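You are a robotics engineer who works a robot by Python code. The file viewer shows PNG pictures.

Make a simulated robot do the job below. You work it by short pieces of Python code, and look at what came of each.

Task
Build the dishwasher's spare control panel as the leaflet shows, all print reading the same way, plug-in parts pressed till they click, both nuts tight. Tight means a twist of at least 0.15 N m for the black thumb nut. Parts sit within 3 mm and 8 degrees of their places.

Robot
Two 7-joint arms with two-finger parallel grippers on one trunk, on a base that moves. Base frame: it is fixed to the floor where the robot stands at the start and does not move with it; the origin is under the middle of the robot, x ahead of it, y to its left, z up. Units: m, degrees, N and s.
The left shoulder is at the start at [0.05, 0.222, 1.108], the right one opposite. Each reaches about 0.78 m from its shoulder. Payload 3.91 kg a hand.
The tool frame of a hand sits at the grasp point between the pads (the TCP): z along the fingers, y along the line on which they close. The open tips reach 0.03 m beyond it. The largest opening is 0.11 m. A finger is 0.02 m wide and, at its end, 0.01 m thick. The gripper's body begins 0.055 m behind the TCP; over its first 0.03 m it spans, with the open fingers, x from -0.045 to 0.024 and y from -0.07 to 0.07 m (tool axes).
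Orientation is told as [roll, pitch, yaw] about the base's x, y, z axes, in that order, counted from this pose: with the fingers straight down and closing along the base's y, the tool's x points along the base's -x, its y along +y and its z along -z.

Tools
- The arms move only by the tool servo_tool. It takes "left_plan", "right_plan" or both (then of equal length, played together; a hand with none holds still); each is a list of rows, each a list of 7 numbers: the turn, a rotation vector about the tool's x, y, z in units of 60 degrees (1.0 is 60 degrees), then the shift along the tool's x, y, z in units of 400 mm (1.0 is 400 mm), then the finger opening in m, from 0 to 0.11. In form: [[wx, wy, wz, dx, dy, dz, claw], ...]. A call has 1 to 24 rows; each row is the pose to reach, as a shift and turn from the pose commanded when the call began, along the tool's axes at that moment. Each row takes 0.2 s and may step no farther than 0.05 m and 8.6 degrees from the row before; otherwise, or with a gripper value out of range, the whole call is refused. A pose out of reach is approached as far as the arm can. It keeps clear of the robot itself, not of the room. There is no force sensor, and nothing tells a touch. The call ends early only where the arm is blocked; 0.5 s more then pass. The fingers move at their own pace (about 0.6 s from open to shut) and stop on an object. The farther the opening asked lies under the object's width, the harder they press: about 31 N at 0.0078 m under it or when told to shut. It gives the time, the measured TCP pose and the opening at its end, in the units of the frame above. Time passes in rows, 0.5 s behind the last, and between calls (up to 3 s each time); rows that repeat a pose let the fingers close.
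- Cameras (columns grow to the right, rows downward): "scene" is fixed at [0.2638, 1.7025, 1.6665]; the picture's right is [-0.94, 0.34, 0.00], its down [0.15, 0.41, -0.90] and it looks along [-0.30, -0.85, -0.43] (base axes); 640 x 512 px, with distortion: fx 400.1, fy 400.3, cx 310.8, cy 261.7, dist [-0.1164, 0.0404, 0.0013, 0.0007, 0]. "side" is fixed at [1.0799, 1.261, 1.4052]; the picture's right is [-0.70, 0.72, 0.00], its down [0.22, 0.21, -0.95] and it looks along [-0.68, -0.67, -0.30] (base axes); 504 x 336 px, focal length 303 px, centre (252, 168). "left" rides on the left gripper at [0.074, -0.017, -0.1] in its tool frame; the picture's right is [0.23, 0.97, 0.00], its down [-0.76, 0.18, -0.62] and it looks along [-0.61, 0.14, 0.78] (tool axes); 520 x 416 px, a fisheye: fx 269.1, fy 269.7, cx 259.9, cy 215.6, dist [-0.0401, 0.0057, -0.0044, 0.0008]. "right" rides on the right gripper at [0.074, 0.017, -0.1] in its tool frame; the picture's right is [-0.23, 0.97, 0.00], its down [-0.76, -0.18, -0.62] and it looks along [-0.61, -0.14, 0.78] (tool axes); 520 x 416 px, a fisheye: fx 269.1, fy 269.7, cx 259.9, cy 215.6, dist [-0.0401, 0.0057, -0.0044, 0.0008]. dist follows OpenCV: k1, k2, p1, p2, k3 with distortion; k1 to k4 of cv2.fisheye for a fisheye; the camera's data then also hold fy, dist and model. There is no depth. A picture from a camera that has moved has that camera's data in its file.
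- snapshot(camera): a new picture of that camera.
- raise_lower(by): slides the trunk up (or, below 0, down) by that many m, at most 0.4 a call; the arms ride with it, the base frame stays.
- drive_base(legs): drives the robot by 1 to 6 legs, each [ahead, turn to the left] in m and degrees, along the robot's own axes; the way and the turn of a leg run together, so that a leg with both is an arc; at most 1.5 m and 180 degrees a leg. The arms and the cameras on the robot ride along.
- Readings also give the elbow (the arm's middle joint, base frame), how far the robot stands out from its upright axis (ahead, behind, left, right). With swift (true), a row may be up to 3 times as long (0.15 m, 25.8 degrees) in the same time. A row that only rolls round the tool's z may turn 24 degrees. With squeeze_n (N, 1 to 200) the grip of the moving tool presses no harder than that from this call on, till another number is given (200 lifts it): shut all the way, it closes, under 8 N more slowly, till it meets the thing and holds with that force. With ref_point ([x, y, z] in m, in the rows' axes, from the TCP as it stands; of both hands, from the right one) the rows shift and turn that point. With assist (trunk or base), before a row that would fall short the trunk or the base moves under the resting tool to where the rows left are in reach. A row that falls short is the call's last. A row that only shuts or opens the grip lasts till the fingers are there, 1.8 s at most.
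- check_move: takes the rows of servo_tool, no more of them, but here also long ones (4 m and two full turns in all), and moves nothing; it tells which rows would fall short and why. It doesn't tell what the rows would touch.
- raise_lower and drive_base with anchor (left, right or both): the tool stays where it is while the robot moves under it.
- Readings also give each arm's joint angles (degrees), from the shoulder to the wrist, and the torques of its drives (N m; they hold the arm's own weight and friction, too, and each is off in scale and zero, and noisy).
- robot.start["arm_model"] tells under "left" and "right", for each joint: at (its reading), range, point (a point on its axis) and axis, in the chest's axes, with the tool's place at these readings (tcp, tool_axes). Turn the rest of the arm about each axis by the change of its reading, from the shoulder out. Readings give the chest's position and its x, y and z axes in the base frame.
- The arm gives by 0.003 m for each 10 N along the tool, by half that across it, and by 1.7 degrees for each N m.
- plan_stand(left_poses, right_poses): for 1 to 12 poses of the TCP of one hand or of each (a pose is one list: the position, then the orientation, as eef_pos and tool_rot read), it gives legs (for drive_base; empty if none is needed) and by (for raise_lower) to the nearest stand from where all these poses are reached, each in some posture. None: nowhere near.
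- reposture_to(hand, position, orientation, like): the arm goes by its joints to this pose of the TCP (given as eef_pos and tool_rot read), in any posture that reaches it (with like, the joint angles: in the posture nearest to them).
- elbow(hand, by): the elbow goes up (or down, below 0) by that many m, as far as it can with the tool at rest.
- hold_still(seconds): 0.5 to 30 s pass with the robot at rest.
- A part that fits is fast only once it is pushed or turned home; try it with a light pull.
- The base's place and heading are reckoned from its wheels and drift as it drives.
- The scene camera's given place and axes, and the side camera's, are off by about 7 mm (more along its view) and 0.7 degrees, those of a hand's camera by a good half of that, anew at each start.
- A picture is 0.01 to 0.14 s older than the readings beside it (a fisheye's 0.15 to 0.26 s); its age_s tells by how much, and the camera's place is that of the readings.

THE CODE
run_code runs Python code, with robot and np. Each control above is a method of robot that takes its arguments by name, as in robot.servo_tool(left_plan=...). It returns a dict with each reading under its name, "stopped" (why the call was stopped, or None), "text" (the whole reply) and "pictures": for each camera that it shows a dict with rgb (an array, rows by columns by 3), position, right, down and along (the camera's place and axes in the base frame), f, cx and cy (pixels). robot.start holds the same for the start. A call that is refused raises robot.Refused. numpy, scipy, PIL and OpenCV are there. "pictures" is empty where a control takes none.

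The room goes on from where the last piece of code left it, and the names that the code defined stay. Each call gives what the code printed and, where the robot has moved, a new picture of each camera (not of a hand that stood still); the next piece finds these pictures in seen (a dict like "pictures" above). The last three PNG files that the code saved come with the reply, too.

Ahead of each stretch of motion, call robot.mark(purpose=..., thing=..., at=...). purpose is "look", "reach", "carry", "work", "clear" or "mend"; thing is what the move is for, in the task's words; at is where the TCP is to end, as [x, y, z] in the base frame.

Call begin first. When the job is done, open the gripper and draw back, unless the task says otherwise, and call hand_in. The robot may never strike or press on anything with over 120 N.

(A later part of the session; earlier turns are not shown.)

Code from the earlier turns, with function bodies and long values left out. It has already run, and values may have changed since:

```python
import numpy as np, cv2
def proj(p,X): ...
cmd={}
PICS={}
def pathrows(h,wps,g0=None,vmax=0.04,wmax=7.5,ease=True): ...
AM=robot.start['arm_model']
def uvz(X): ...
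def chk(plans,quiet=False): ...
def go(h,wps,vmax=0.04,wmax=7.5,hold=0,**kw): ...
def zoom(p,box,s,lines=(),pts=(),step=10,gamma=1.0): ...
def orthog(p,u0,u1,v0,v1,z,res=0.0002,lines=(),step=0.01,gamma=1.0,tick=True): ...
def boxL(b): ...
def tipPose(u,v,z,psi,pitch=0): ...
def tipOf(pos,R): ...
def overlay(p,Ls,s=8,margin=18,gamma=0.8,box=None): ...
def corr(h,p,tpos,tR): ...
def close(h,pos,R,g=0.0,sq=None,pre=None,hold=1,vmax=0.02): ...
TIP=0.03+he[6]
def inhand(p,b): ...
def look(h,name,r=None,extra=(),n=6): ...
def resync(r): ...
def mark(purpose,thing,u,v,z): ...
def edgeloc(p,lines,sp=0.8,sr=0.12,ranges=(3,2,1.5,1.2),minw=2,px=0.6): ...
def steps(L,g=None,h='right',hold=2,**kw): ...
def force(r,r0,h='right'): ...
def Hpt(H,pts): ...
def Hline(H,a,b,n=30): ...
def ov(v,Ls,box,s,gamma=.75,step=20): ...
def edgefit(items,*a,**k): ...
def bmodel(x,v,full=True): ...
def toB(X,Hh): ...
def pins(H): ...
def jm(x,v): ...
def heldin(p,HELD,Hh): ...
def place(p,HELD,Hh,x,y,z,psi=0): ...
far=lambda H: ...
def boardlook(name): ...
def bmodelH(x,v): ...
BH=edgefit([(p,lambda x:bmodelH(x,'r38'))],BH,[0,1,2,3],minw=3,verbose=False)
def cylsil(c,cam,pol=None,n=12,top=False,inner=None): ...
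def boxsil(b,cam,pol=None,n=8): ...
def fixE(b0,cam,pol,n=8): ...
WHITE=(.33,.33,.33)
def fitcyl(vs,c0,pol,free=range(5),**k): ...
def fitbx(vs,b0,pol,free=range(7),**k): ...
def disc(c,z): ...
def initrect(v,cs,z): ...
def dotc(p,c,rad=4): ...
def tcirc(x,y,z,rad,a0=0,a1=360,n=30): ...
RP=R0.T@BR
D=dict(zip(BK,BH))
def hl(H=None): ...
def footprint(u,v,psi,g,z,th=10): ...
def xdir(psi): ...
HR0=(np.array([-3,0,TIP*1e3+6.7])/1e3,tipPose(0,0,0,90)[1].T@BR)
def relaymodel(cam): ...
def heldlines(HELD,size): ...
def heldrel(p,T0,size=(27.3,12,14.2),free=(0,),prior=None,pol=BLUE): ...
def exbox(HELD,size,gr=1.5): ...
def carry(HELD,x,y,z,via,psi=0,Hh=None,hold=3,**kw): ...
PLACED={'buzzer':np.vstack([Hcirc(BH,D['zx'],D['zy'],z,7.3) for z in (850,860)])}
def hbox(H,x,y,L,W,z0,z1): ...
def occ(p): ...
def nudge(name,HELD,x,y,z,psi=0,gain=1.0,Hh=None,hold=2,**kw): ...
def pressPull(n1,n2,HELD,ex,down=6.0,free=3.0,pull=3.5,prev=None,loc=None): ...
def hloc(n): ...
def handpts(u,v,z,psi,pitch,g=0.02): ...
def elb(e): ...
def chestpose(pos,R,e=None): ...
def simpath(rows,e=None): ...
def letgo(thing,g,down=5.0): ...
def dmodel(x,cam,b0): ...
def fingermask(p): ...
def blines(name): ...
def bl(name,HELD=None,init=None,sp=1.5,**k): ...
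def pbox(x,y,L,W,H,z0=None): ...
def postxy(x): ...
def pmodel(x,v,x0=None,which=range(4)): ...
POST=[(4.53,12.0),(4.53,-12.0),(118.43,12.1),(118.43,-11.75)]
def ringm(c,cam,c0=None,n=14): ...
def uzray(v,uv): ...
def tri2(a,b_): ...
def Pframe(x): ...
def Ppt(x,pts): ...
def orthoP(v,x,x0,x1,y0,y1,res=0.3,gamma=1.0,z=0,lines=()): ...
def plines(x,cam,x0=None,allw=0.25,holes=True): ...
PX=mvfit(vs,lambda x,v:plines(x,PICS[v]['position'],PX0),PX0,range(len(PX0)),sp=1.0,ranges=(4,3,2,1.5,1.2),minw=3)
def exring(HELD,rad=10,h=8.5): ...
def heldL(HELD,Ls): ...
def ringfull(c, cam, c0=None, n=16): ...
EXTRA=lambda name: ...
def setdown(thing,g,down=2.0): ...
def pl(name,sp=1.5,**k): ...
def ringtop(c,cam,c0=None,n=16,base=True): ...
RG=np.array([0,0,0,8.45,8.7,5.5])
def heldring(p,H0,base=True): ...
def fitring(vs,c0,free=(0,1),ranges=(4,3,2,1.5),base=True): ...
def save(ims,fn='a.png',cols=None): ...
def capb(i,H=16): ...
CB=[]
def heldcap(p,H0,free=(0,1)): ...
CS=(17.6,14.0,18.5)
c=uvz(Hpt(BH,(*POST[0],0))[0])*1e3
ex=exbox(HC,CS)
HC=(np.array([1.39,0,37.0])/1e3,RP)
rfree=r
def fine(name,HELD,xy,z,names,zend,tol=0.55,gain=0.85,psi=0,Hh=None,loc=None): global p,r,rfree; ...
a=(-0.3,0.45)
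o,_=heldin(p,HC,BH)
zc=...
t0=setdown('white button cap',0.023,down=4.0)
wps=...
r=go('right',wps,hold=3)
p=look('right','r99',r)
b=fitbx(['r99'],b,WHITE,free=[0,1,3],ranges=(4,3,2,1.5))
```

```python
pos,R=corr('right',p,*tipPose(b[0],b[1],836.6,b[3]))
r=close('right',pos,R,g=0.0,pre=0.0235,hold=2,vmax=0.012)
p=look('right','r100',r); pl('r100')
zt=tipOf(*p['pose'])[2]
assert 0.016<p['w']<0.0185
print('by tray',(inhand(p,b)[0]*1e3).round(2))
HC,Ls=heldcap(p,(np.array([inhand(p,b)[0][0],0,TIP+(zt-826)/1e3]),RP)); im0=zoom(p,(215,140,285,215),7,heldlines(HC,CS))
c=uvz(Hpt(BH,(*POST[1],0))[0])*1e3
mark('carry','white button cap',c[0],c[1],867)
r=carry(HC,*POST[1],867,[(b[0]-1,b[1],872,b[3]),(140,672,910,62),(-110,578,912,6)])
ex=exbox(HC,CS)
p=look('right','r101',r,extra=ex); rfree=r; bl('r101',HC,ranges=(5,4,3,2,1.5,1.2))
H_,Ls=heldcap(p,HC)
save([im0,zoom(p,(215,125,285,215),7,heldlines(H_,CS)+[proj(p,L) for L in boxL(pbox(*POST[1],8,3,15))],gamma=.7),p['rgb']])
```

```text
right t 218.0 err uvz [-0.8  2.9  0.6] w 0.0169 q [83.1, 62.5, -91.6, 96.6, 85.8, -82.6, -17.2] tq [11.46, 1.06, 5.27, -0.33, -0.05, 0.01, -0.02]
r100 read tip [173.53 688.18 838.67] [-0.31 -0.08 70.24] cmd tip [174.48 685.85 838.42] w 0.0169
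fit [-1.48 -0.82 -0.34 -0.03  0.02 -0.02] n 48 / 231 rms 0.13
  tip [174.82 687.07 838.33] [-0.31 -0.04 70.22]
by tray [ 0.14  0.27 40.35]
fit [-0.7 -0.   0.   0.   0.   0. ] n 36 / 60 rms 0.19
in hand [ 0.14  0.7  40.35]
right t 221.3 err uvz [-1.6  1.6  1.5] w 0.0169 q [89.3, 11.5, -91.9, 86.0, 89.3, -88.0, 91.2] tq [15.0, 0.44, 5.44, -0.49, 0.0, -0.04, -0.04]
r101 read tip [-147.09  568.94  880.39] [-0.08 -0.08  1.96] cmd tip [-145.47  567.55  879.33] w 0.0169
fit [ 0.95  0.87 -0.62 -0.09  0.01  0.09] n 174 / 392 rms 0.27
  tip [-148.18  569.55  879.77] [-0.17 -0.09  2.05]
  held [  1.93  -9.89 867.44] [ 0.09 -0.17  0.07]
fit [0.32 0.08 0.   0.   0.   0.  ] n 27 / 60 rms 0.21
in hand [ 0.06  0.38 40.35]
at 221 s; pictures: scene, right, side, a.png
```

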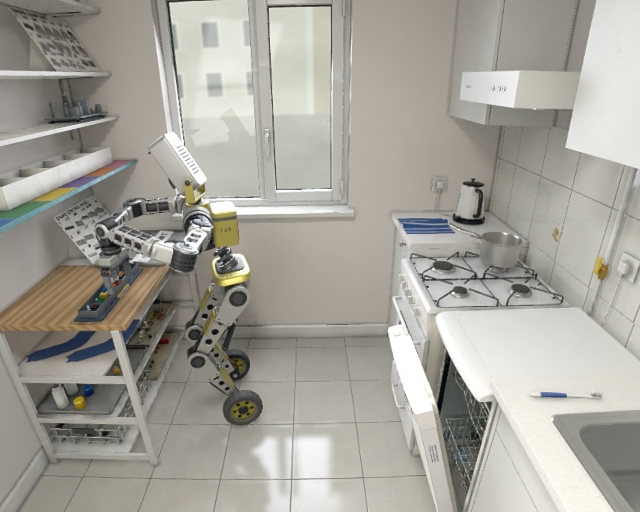

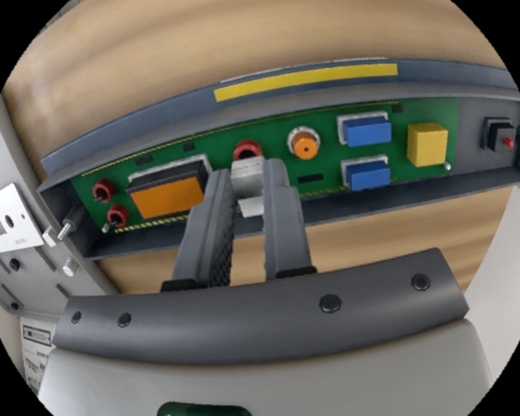

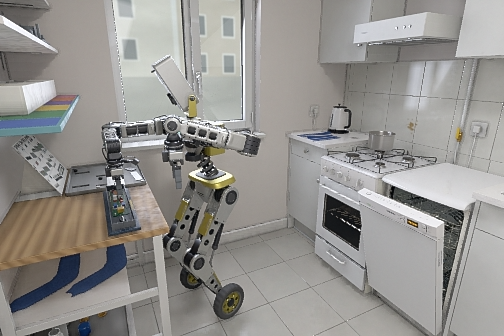

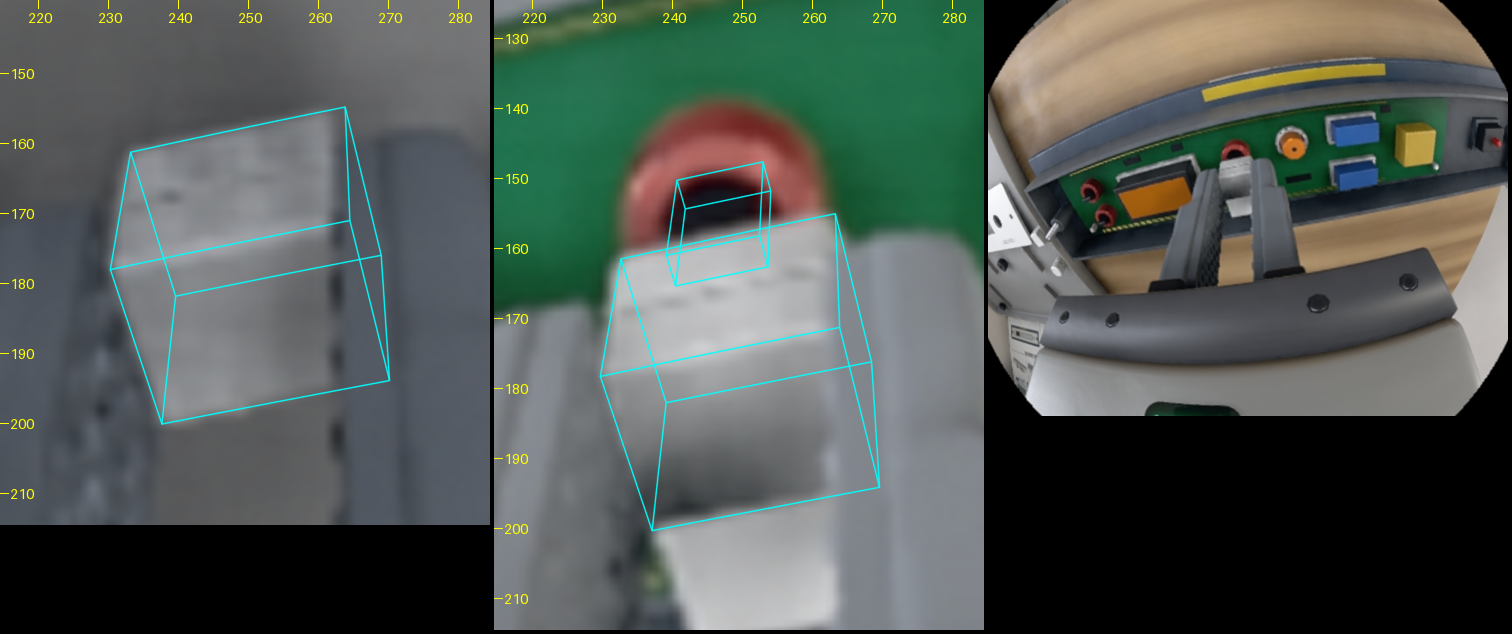

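```python
HC=(np.array([0.1,0.05,40.35])/1e3,RP)
TG=lambda i:(POST[i][0]+.2,POST[i][1]-.3)
fine('r101',HC,TG(1),863.2,('r102','r103'),853.5,tol=0.7,gain=0.7)
```

```text
right t 222.0 err uvz [-1.1  2.2  1.4] w 0.0169 q [88.8, 12.0, -92.0, 86.5, 89.3, -87.7, 91.2] tq [14.08, -0.28, 5.32, -0.79, 0.01, -0.03, -0.02]
r102 read tip [-144.9   568.02  876.41] [-0.01  0.32  1.98] cmd tip [-143.88  565.91  875.09] w 0.0169
fit [ 0.94  0.52 -0.53 -0.11  0.02  0.13] n 169 / 392 rms 0.27
  tip [-145.65  568.73  875.88] [-0.12  0.31  2.1 ]
  held [  5.07 -10.84 863.55] [-0.31 -0.12  0.12]
left to go [-0.3421 -1.4615]
at 222 s; pictures: scene, right, side
```

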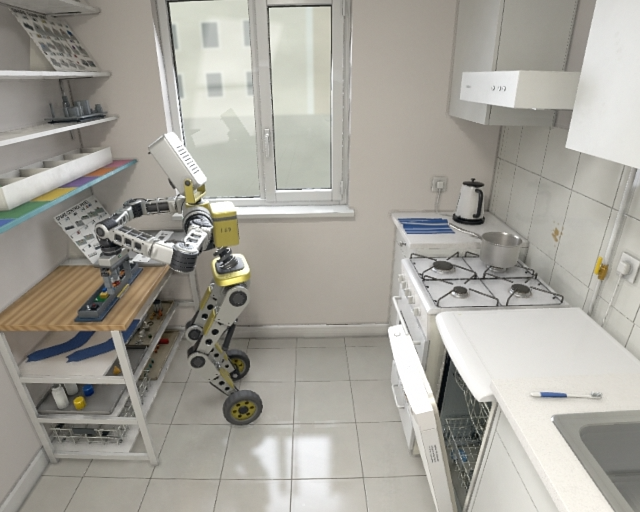

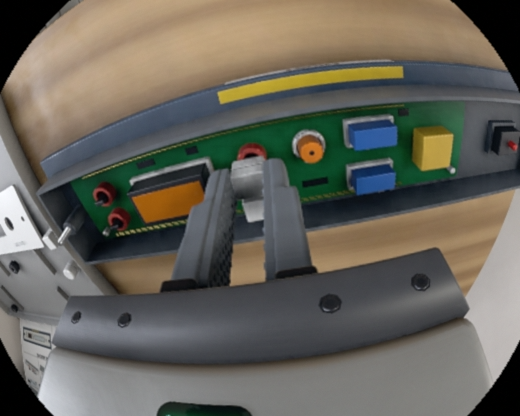

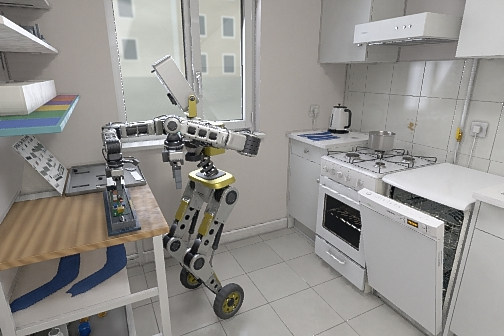

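```python
a=(-0.3,-1.05)
r=steps([(*a,-0.3),(*a,-1.3),(*a,-2.6),(*a,-4.5),(*a,-7)],hold=2)
p=look('right','r103',r,extra=ex); bl('r103',HC,ranges=(5,4,3,2,1.5,1.2)); print(force(r,rfree))
save([zoom(n,(205,125,295,215),8,gamma=.7) for n in ('r102','r103')])
```

```text
right t 223.5 err uvz [-1.5  2.2 -0.7] w 0.0169 q [88.0, 11.9, -92.4, 86.5, 88.5, -87.1, 91.2] tq [13.97, 0.39, 5.15, -0.54, -0.11, 0.0, 0.01]
r103 read tip [-145.68  567.11  867.49] [-0.07  0.34  2.05] cmd tip [-144.18  564.86  868.09] w 0.0169
fit [ 0.29 -0.25  1.4  -0.06  0.01  0.01] n 172 / 392 rms 0.28
  tip [-145.51  567.47  868.88] [-0.13  0.34  2.05]
  held [  5.18 -12.11 856.55] [-0.34 -0.13  0.07]
[ 0.2  0.6 -0.5]
at 224 s; pictures: scene, right, side, a.png
```

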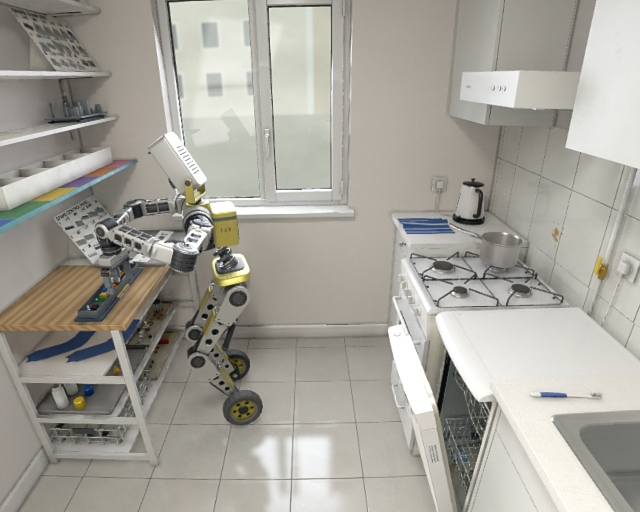

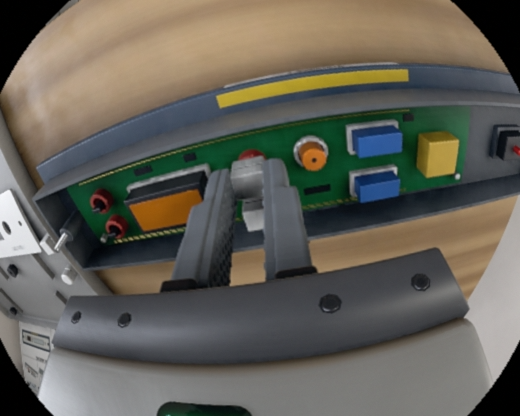

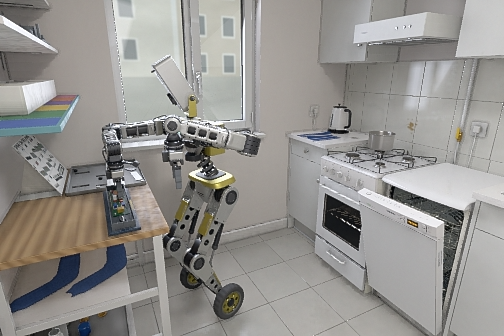

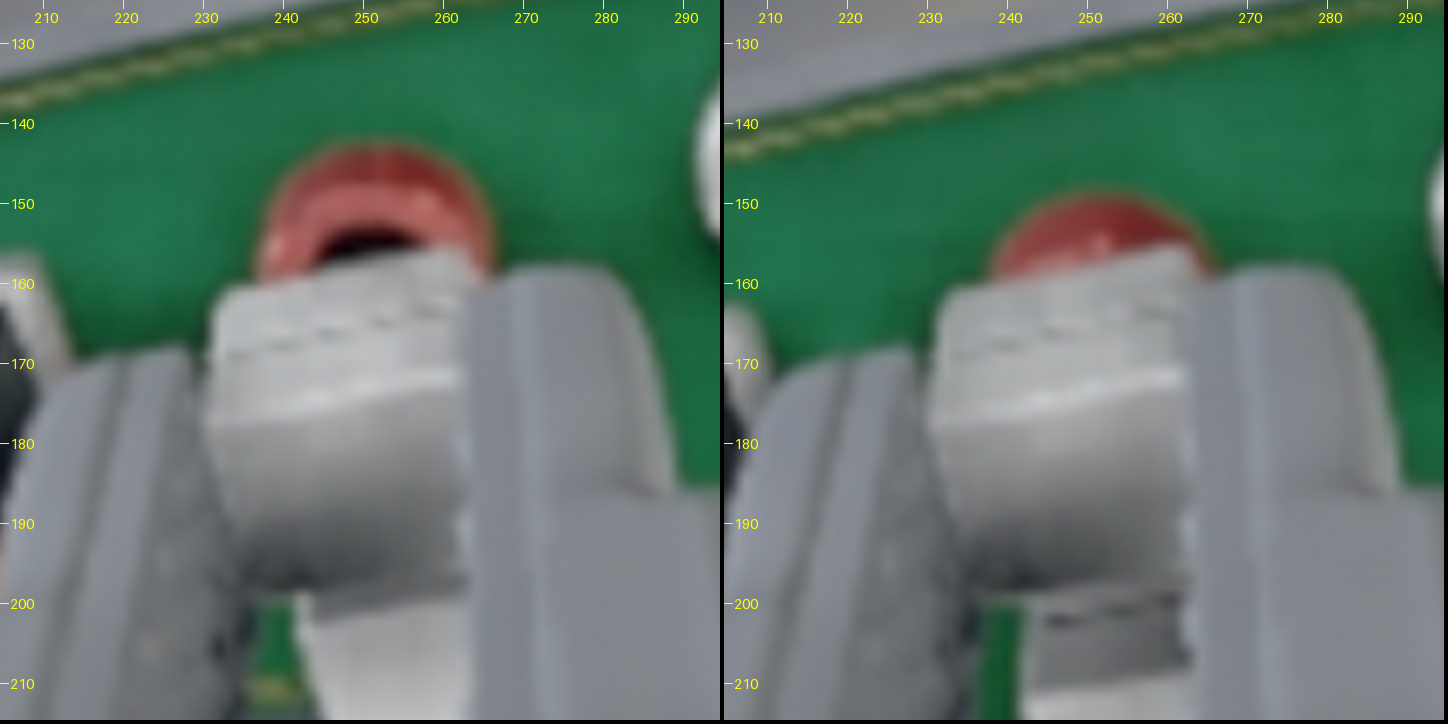

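```python
mark('work','white button cap',c[0],c[1],867)
r=steps([(0,0,-3),(0,0,-7)],hold=1)
p=look('right','r104',r,extra=ex); bl('r104',HC,init='r103'); print(force(r,rfree))
t0=tipOf(*cmd['right'])
mark('clear','white button cap',t0[0],t0[1],890)
r=steps([(0,0,5)],hold=0)
r=steps([(0,0,0)],g=0.023,hold=1)
PLACED['cap1']=hbox(BH,*POST[1],19,15.5,854,874.5)
r=steps([(0,0,8),(0,0,22)],hold=0)
mark('reach','white button cap',104,446,838)
r=robot.raise_lower(by=0.12); resync(r)
print(tipOf(*cmd['right']),tipOf(*cmd['left']),r['trunk travel left (down, up)'])
p=look('right','r105',r)
save([p['rgb']])
```

```text
right t 224.2 err uvz [-1.4  2.1  6.1] w 0.0169 q [87.8, 12.1, -92.3, 86.8, 88.1, -86.9, 91.4] tq [9.7, -0.28, 1.63, -0.18, 0.24, -0.14, 0.03]
r104 read tip [-144.86  567.01  868.06] [0.12 0.1  1.97] cmd tip [-144.18  564.86  861.09] w 0.0169
fit [ 0.45  0.33  0.15 -0.07 -0.    0.04] n 146 / 392 rms 0.29
  tip [-145.29  567.34  868.21] [0.06 0.07 2.01]
  held [  5.35 -12.19 855.88] [-0.07  0.06  0.03]
[  0.8  -1.3 -10.8]
right t 224.6 err uvz [-1.4  2.   1.1] w 0.0169 q [87.9, 12.1, -92.3, 86.7, 88.2, -87.1, 91.5] tq [13.12, -0.81, 4.25, -0.22, 0.36, -0.02, -0.03]
right t 225.4 err uvz [-0.5  0.9 -0.2] w 0.0229 q [87.8, 12.1, -92.4, 86.9, 88.1, -87.0, 91.7] tq [14.79, -0.69, 5.58, -0.7, 0.02, -0.03, -0.02]
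right t 226.2 err uvz [-1.3 -0.6  0.3] w 0.0229 q [89.6, 12.2, -90.7, 87.5, 89.7, -89.2, 92.0] tq [14.41, 0.12, 5.41, -0.5, -0.04, -0.02, 0.02]
t 228.2 stopped None base [0.1428, -0.0543, -0.9] [ 0.0019  0.1529 -0.    ] chest [0.1428, -0.0557, 1.2318] [[0.9999, -0.0163, -0.0001], [0.0163, 0.9999, 0.0], [0.0001, 0.0, 1.0]]
[-144.0554  564.5184 1006.2786] [-471.3695  371.3396 1128.0787] [-0.474, 0.009]
r105 read tip [-144.26  564.25 1007.38] [-0.01  0.12  1.92] cmd tip [-144.06  564.52 1006.28] w 0.0229
at 228 s; pictures: scene, right, left, side, a.png
```

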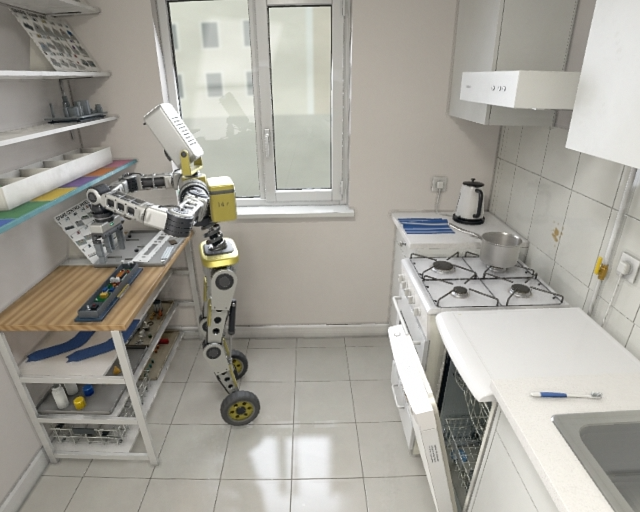

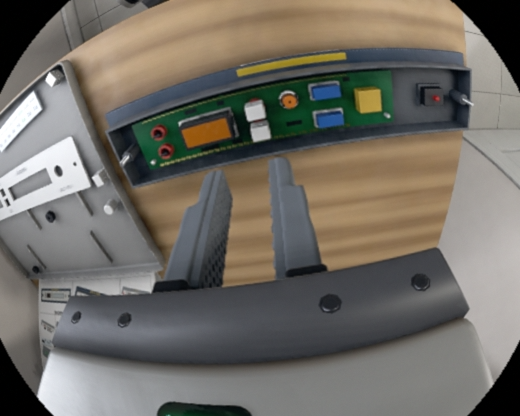

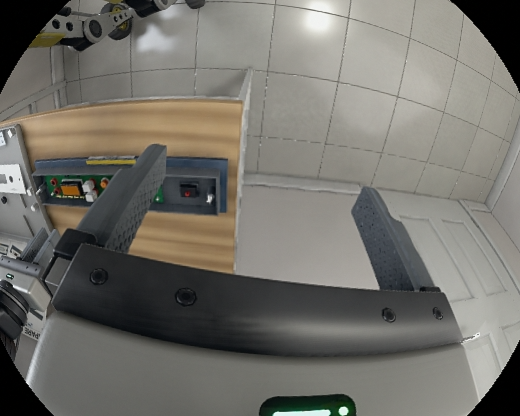

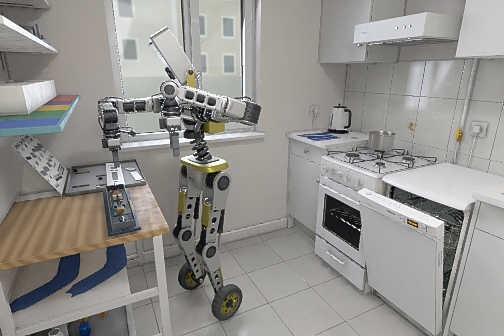

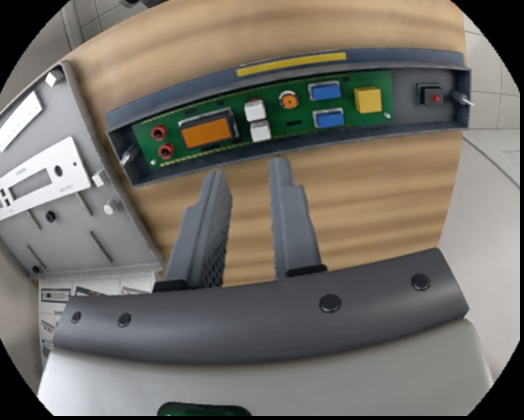

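```python
bl('r105',sp=2.5,ranges=(5,4,3,2,1.5,1.2)); hloc('r105')
q=dict(p); edgeloc(q,plines(PX,p['position']),sp=2.5,minw=3)
b=np.r_[104,446.2,826,-66,CS]
for ps in (20,):
    wps=[(*tipPose(-60,530,945,8),.021),(*tipPose(90,465,895,ps),.02),(*tipPose(104,450,875,ps),.02),(*tipPose(104,450,860,ps),.02)]
    rows=pathrows('right',wps+[(*tipPose(104,450,837,ps),.02)]); print(chk({'right':rows}))
    for q_,err,el,wr in simpath(rows)[::3]+simpath(rows)[-1:]: print(q_.round(0),round(err,2),el.round(0),wr.round(0))
print(AM['right']['range'])
save([ov('r105',blines('r105')+hl()+plines(PX,p['position']),(0,40,500,230),3.6)])
```

```text
fit [ 1.23  0.47  0.18 -0.03  0.01  0.03] n 182 / 392 rms 0.21
  tip [-145.11  565.25 1007.56] [-0.04  0.11  1.94]
fit [ 0.65 -0.11  0.71 -0.04 -0.01  0.08] n 130 / 136 rms 0.11
  tip [-144.37  564.91 1008.09] [-0.04  0.1   1.99]
fit [ 0.18 -1.37  0.54 -0.03  0.01  0.01] n 204 / 360 rms 0.12
  tip [-143.02  564.89 1007.92] [-0.04  0.12  1.93]
True
[ 89.  15. -93.  92.  89. -87.  93.] 0.0 [ 159.  567. 1227.] [-129.  559. 1214.]
[ 84.  31. -99. 114.  80. -81.  93.] 0.0 [ 244.  565. 1202.] [ -38.  520. 1156.]
[  81.   50. -107.  133.   69.  -77.   87.] 0.0 [ 338.  532. 1192.] [  64.  476. 1122.]
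[  71.   55. -115.  133.   52.  -70.   86.] 0.0 [ 365.  510. 1164.] [ 104.  450. 1055.]
[  71.   55. -115.  133.   52.  -70.   86.] 0.0 [ 365.  510. 1164.] [ 104.  450. 1055.]
[[-66.0, 170.0], [-23.0, 147.0], [-147.0, 147.0], [2.0, 144.0], [-164.0, 164.0], [-115.0, 115.0], [-172.0, 172.0]]
at 228 s; pictures: scene, side, a.png
```

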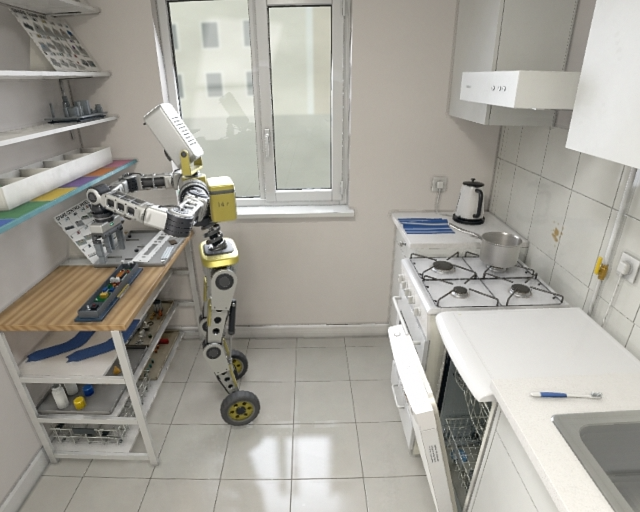

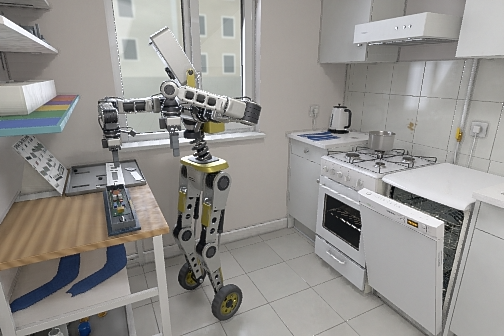

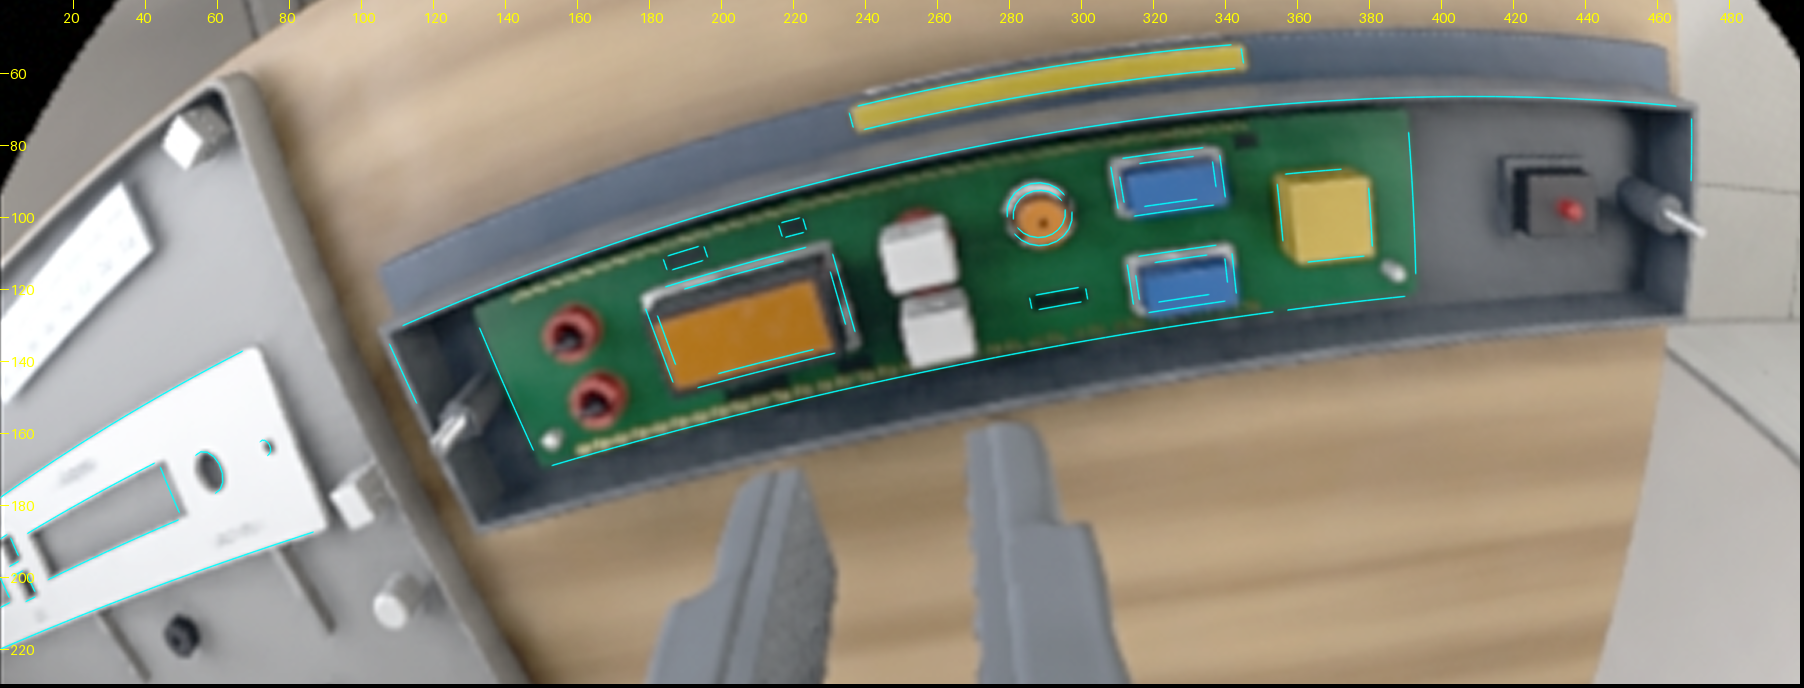

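```python
r=go('right',wps,hold=3)
p=look('right','r106',r); pl('r106')
b=fitbx(['r106'],b,WHITE,free=[0,1,3],ranges=(6,4,3,2,1.5))
save([p['rgb'],overlay('r106',boxL(b),s=6,margin=20),orthog(p,.06,.16,.41,.50,.842,res=.0002,gamma=.8,lines=footprint(b[0]-1.5,b[1]+3.5,20,20,842))])
```

```text
right t 230.8 err uvz [ 1.6 -1.4 -0. ] w 0.02 q [73.4, 57.4, -112.6, 137.2, 56.1, -73.0, 85.4] tq [8.36, 0.74, 3.35, 2.14, 0.08, 0.01, -0.01]
r106 read tip [105.36 448.59 860.75] [ 0.13  0.31 19.86] cmd tip [104. 450. 860.] w 0.02
fit [-0.32 -0.66  1.16 -0.02  0.01 -0.03] n 80 / 231 rms 0.13
  tip [106.1  448.52 861.91] [ 0.11  0.31 19.83]
fit [103.95 444.49 826.   -63.49  17.6   14.    18.5 ] n 31 / 48 rms 0.3
at 231 s; pictures: scene, right, side, a.png
```

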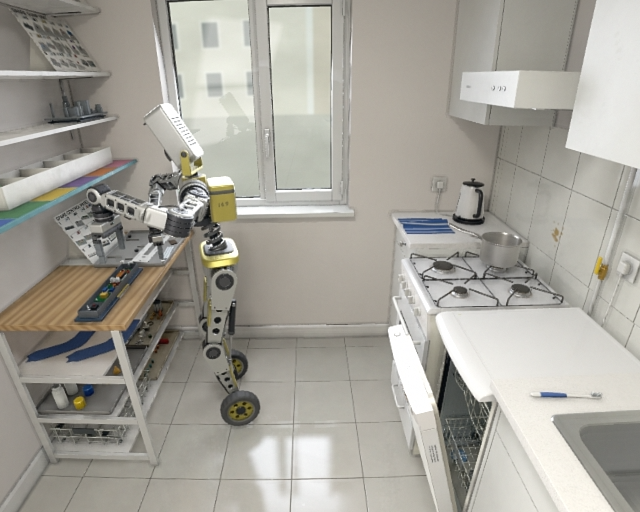

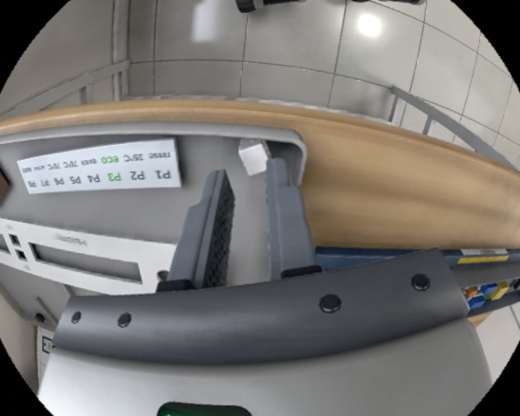

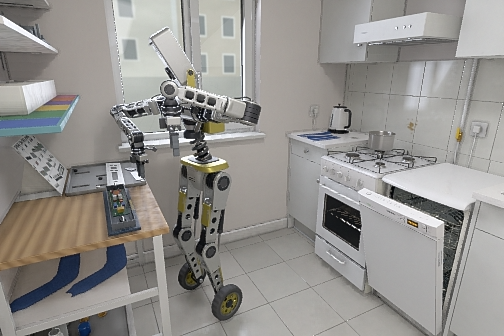

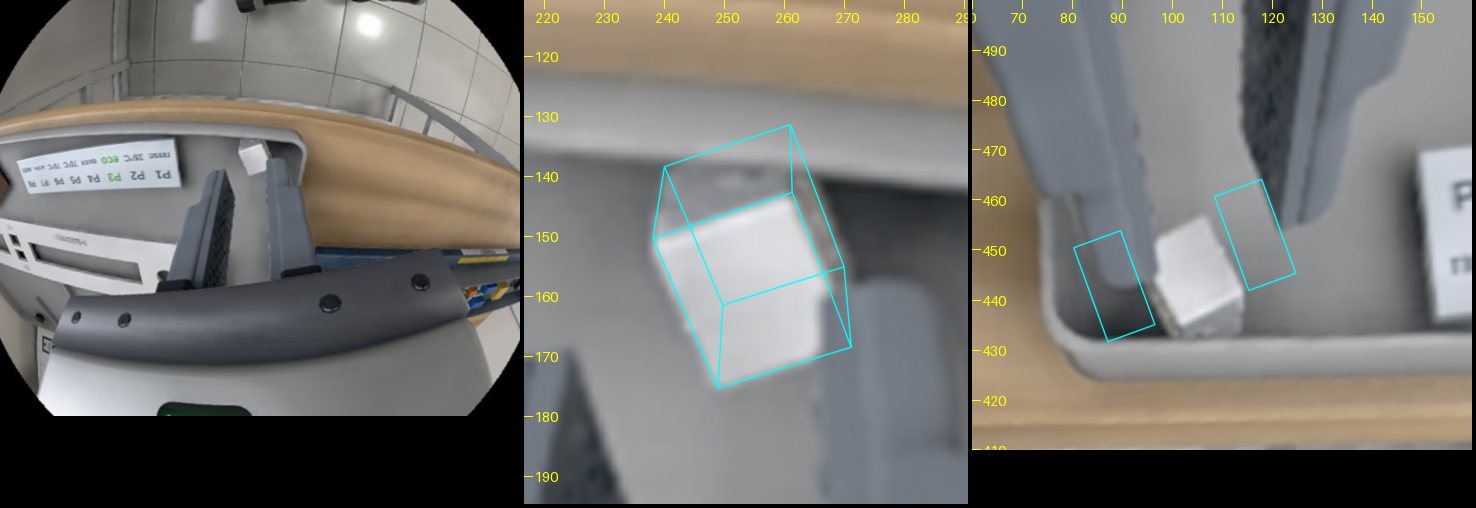

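```python
rfree=r
ps=17.0; cu=b[:2]-6*xdir(ps)
pos,R=corr('right',p,*tipPose(cu[0],cu[1],837.0,ps))
r=go('right',[(pos,R,0.0205)],vmax=0.01,hold=2)
p=look('right','r107',r); pl('r107'); print(force(r,rfree))
b1=fitbx(['r107'],b,WHITE,free=[0,1,3],ranges=(3,2,1.5))
save([p['rgb'],overlay('r107',boxL(b1),s=6,margin=30)])
```

```text
right t 232.1 err uvz [-0.9 -0.2  1.3] w 0.02 q [70.7, 54.1, -114.4, 132.8, 52.4, -70.5, 89.2] tq [7.95, 1.04, 3.27, 2.35, 0.02, 0.03, -0.01]
r107 read tip [ 99.25 451.34 836.35] [-0.02 -0.06 17.42] cmd tip [100.1  451.71 835.09] w 0.02
fit [-0.44 -0.59  1.56 -0.1   0.    0.01] n 54 / 231 rms 0.13
  tip [ 99.99 451.14 837.91] [-0.12 -0.06 17.42]
[ 0.  -0.1 -0.6]
fit [103.09 443.56 826.   -65.45  17.6   14.    18.5 ] n 23 / 48 rms 0.24
at 232 s; pictures: scene, right, side, a.png
```

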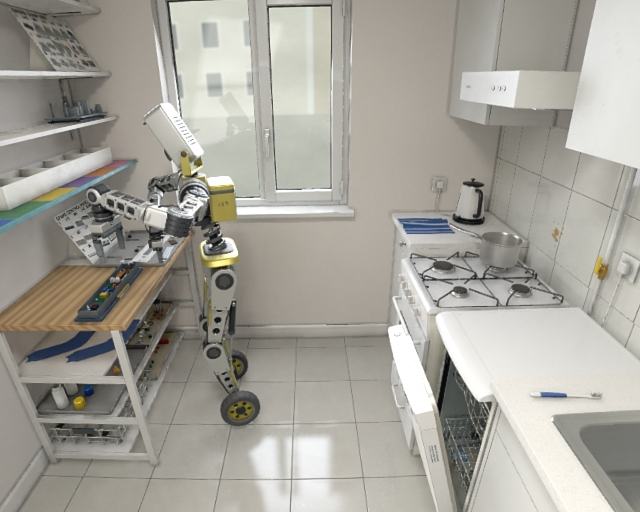

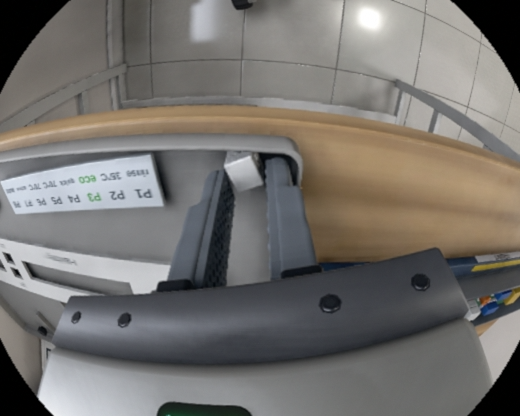

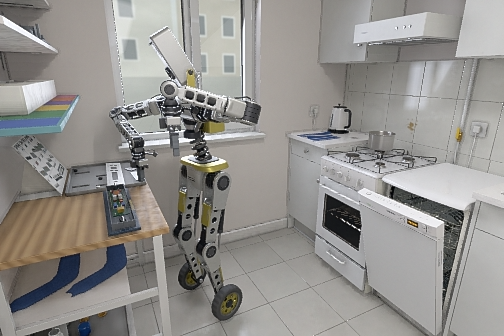

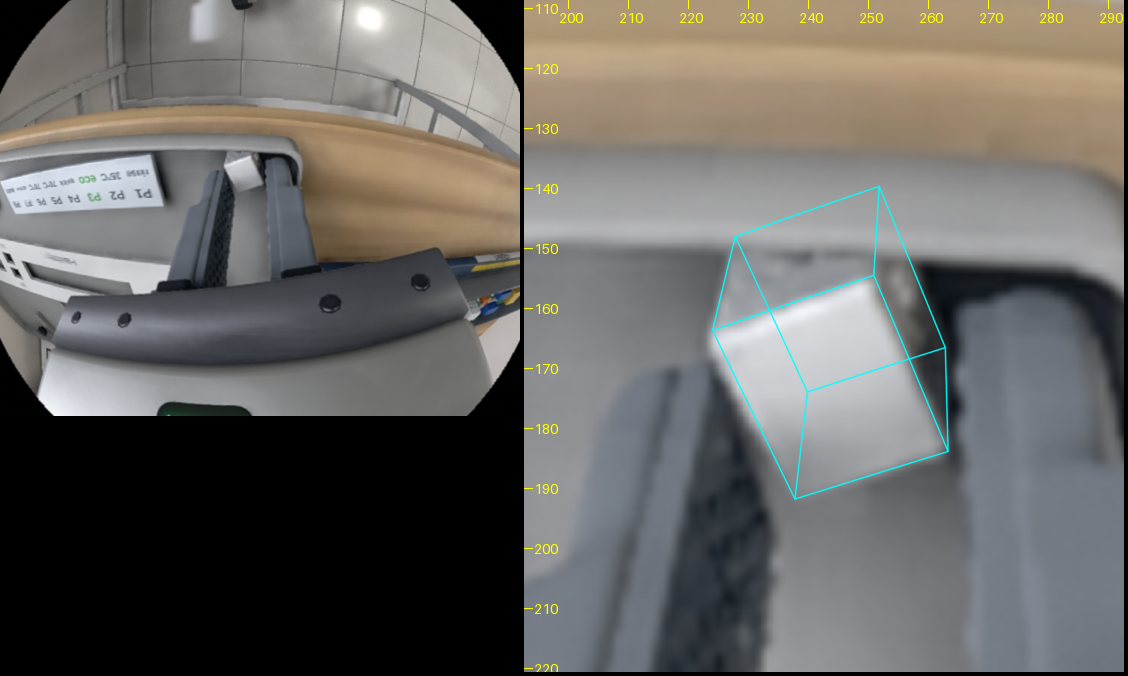

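```python
r=steps([(0,0,0)],g=0.0,hold=2)
p=look('right','r108',r); pl('r108')
zt=tipOf(*p['pose'])[2]
HC0=(np.array([.0075,0,TIP+(zt-826)/1e3]),HR0[1])
save([p['rgb'],zoom(p,(205,125,285,205),8,heldlines(HC0,CS))])
```

```text
right t 233.1 err uvz [-1.  -0.2  1.4] w 0.0139 q [70.7, 54.1, -114.4, 132.8, 52.5, -70.5, 89.2] tq [8.19, 0.91, 3.06, 2.36, -0.05, 0.06, -0.01]
r108 read tip [ 99.22 451.26 836.44] [-0.02 -0.06 17.42] cmd tip [100.1  451.71 835.09] w 0.0139
fit [ 0.   -0.37  1.2  -0.08  0.    0.02] n 53 / 231 rms 0.12
  tip [ 99.61 451.4  837.65] [-0.1  -0.06 17.44]
at 233 s; pictures: scene, right, side, a.png
```

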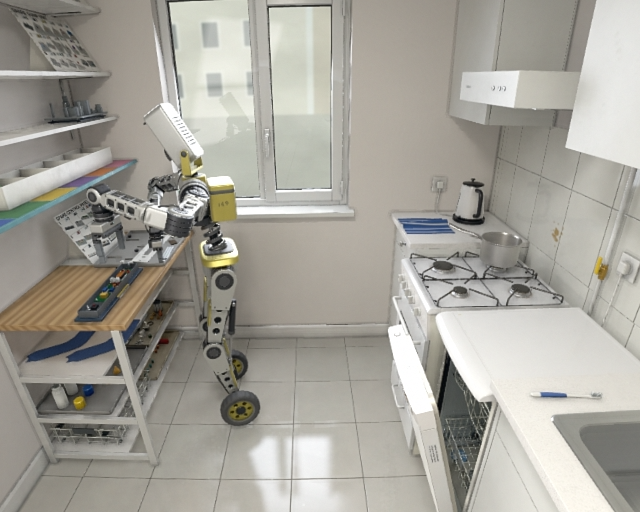

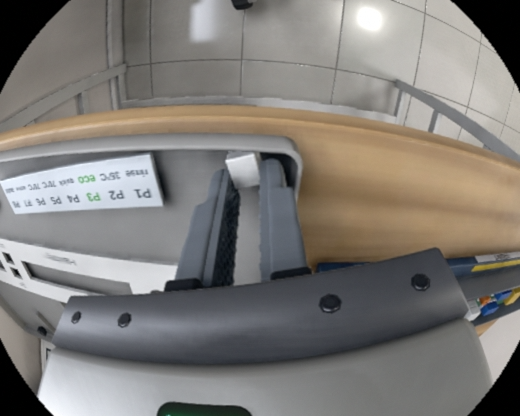

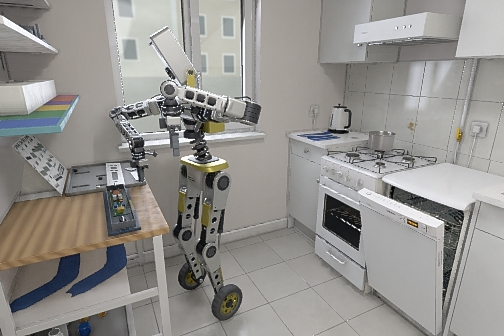

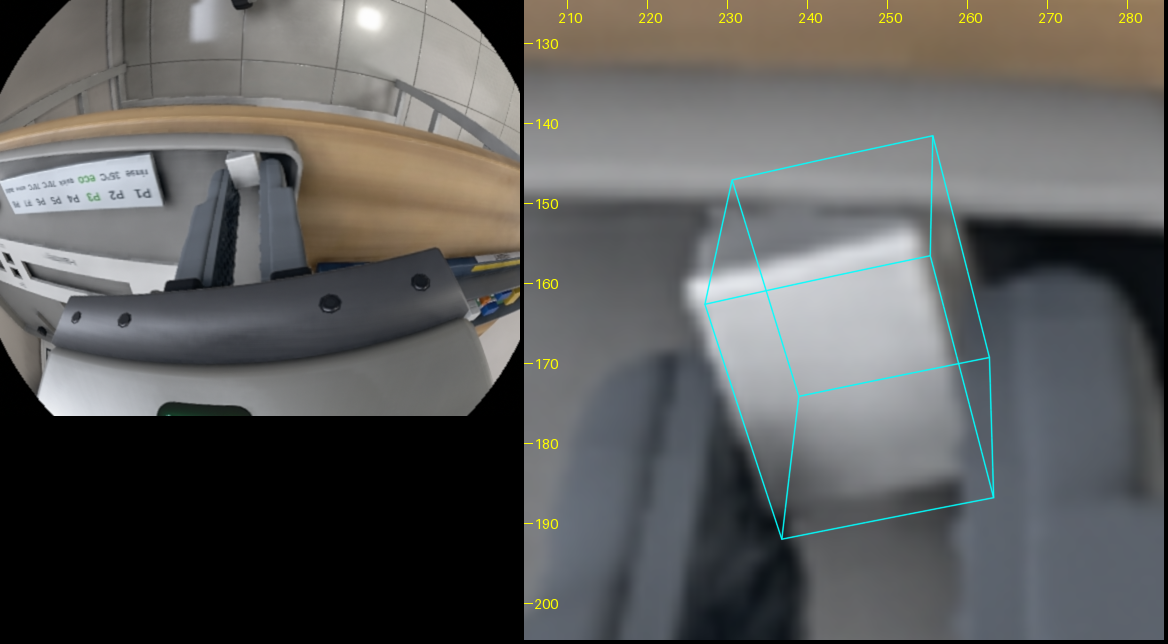

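```python
HC=(np.array([.009,0,HC0[0][2]]),HR0[1])
c=uvz(Hpt(BH,(*POST[2],0))[0])*1e3
mark('carry','white button cap',c[0]-9,c[1],867)
r=carry(HC,*POST[2],867,[(99,453,868,17.4),(75,480,908,28),(-25,578,910,86)])
ex=exbox(HC,CS)
p=look('right','r109',r,extra=ex); rfree=r; FREEP=[]
EXTRA=lambda name:[L for i in FREER for L in ringtop(np.r_[RPOS[i],D['z'],RG[3:]],PICS[name]['position'])]
FREER=[]
bl('r109',HC,ranges=(5,4,3,2,1.5,1.2)); hloc('r109')
H_,Ls=heldcap(p,HC); H2,Ls=heldcap(p,HC,free=(0,1,4,5))
save([zoom(p,(205,115,285,205),7,heldlines(H_,CS)+[proj(p,L) for L in boxL(pbox(*POST[2],8,3,15))],gamma=.7),ov('r109',blines('r109')+hl(),(150,0,380,270),3)])
```

```text
right t 236.4 err uvz [-0.8  1.6  2. ] w 0.0139 q [82.7, 27.8, -106.0, 94.6, 81.6, -71.4, -4.2] tq [13.45, -0.59, 5.1, -0.22, -0.01, -0.05, 0.03]
r109 read tip [-43.03 596.1  881.02] [ 0.05  0.12 91.91] cmd tip [-42.17 595.1  878.65] w 0.0139
fit [ 0.41  1.47  0.51  0.01 -0.    0.01] n 39 / 422 rms 0.3
  tip [-44.56 595.98 881.53] [ 0.05  0.12 91.92]
  held [116.1   13.05 869.9 ] [-0.05 -0.12 -0.06]
fit [0.12 0.62 0.16 0.03 0.02 0.1 ] n 44 / 136 rms 0.15
  tip [-43.66 595.99 881.18] [ 0.08  0.1  92.  ]
fit [ 0.18 -0.13  0.    0.    0.    0.  ] n 44 / 60 rms 0.26
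in hand [ 9.18  0.13 39.67]
fit [-0.14 -0.21  0.    0.    2.23  1.48] n 44 / 60 rms 0.2
in hand [ 8.86  0.21 39.67]
at 236 s; pictures: scene, right, side, a.png
```

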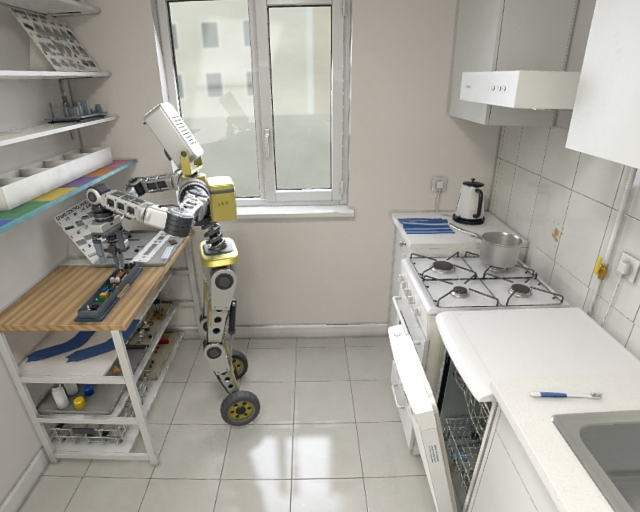

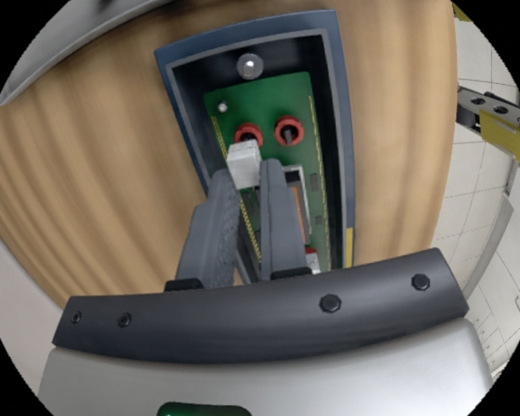

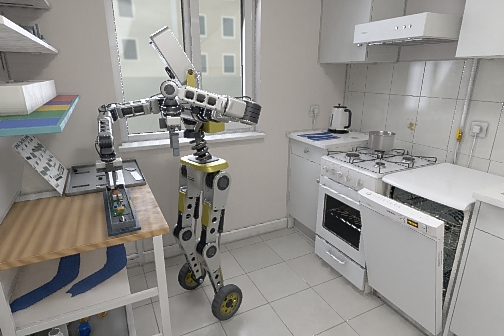

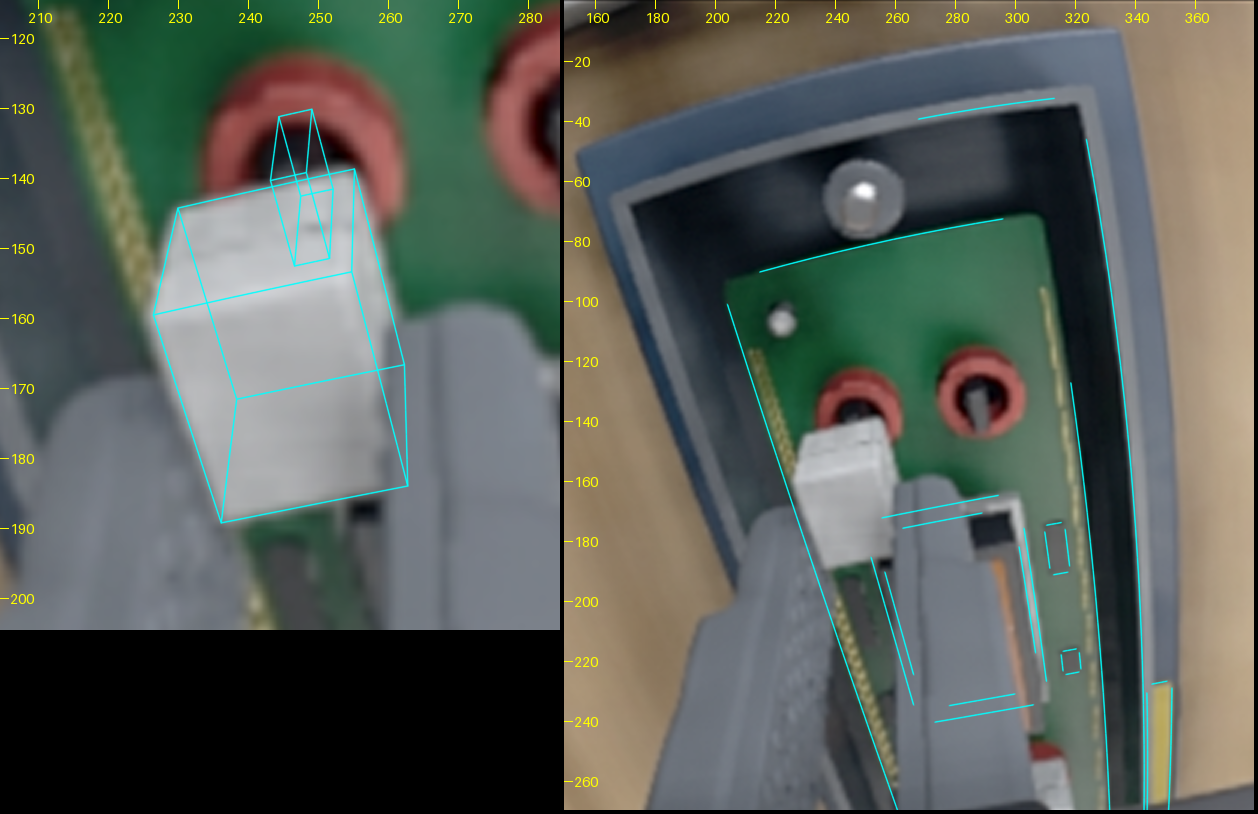

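```python
GP=np.array([-.5,1,-.5])
def blines(name):
    p=PICS[name]; L=bmodel(BH,name)[4:]; cam=toB(p['position'],BH); z=D['z']; hl_,hw=D['L']/2,D['W']/2
    def ed(a,b_,outside,n):
        zz=z-(3.5 if outside else 0); return (Hline(BH,(*a,zz),(*b_,zz),n),-GP)
    if cam[1]>-45 and cam[1]>-hw: L.append(ed((-hl_+5,-hw),(hl_-5,-hw),False,60))
    if cam[1]<hw: L.append(ed((hl_-5,hw),(-hl_+5,hw),False,60))
    if cam[0]<hl_: L.append(ed((hl_,-hw+4),(hl_,hw-4),False,14))
    if cam[0]>-hl_: L.append(ed((-hl_,hw-4),(-hl_,-hw+4),False,14))
    return L+EXTRA(name)
for n in ('r102','r109'):
    q=PICS[n]; print(tipOf(*q['pose']).round(2)); bl(n,ranges=(3,2,1.5,1.2))
HC=(np.array([9.1,0.1,39.67])/1e3,HR0[1]); print(heldin(p,HC,BH))
save([ov('r109',blines('r109')+boxL(pbox(*POST[3],8,3,15)),(190,60,340,200),7)])
```

```text
[-145.65  568.73  875.88]
fit [ 0.65  0.52 -0.02 -0.22  0.    0.07] n 181 / 400 rms 0.29
  tip [-145.51  568.49  876.39] [-0.21  0.26  2.05]
[-44.56 595.98 881.53]
fit [-0.41  0.12  3.42  0.01  0.01 -0.  ] n 79 / 446 rms 0.33
  tip [-43.01 595.67 884.44] [ 0.06  0.11 91.9 ]
(array([117.7335,  12.5736, 872.8141]), array([-0.0612, -0.1108, -0.0782]))
at 236 s; pictures: a.png
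```

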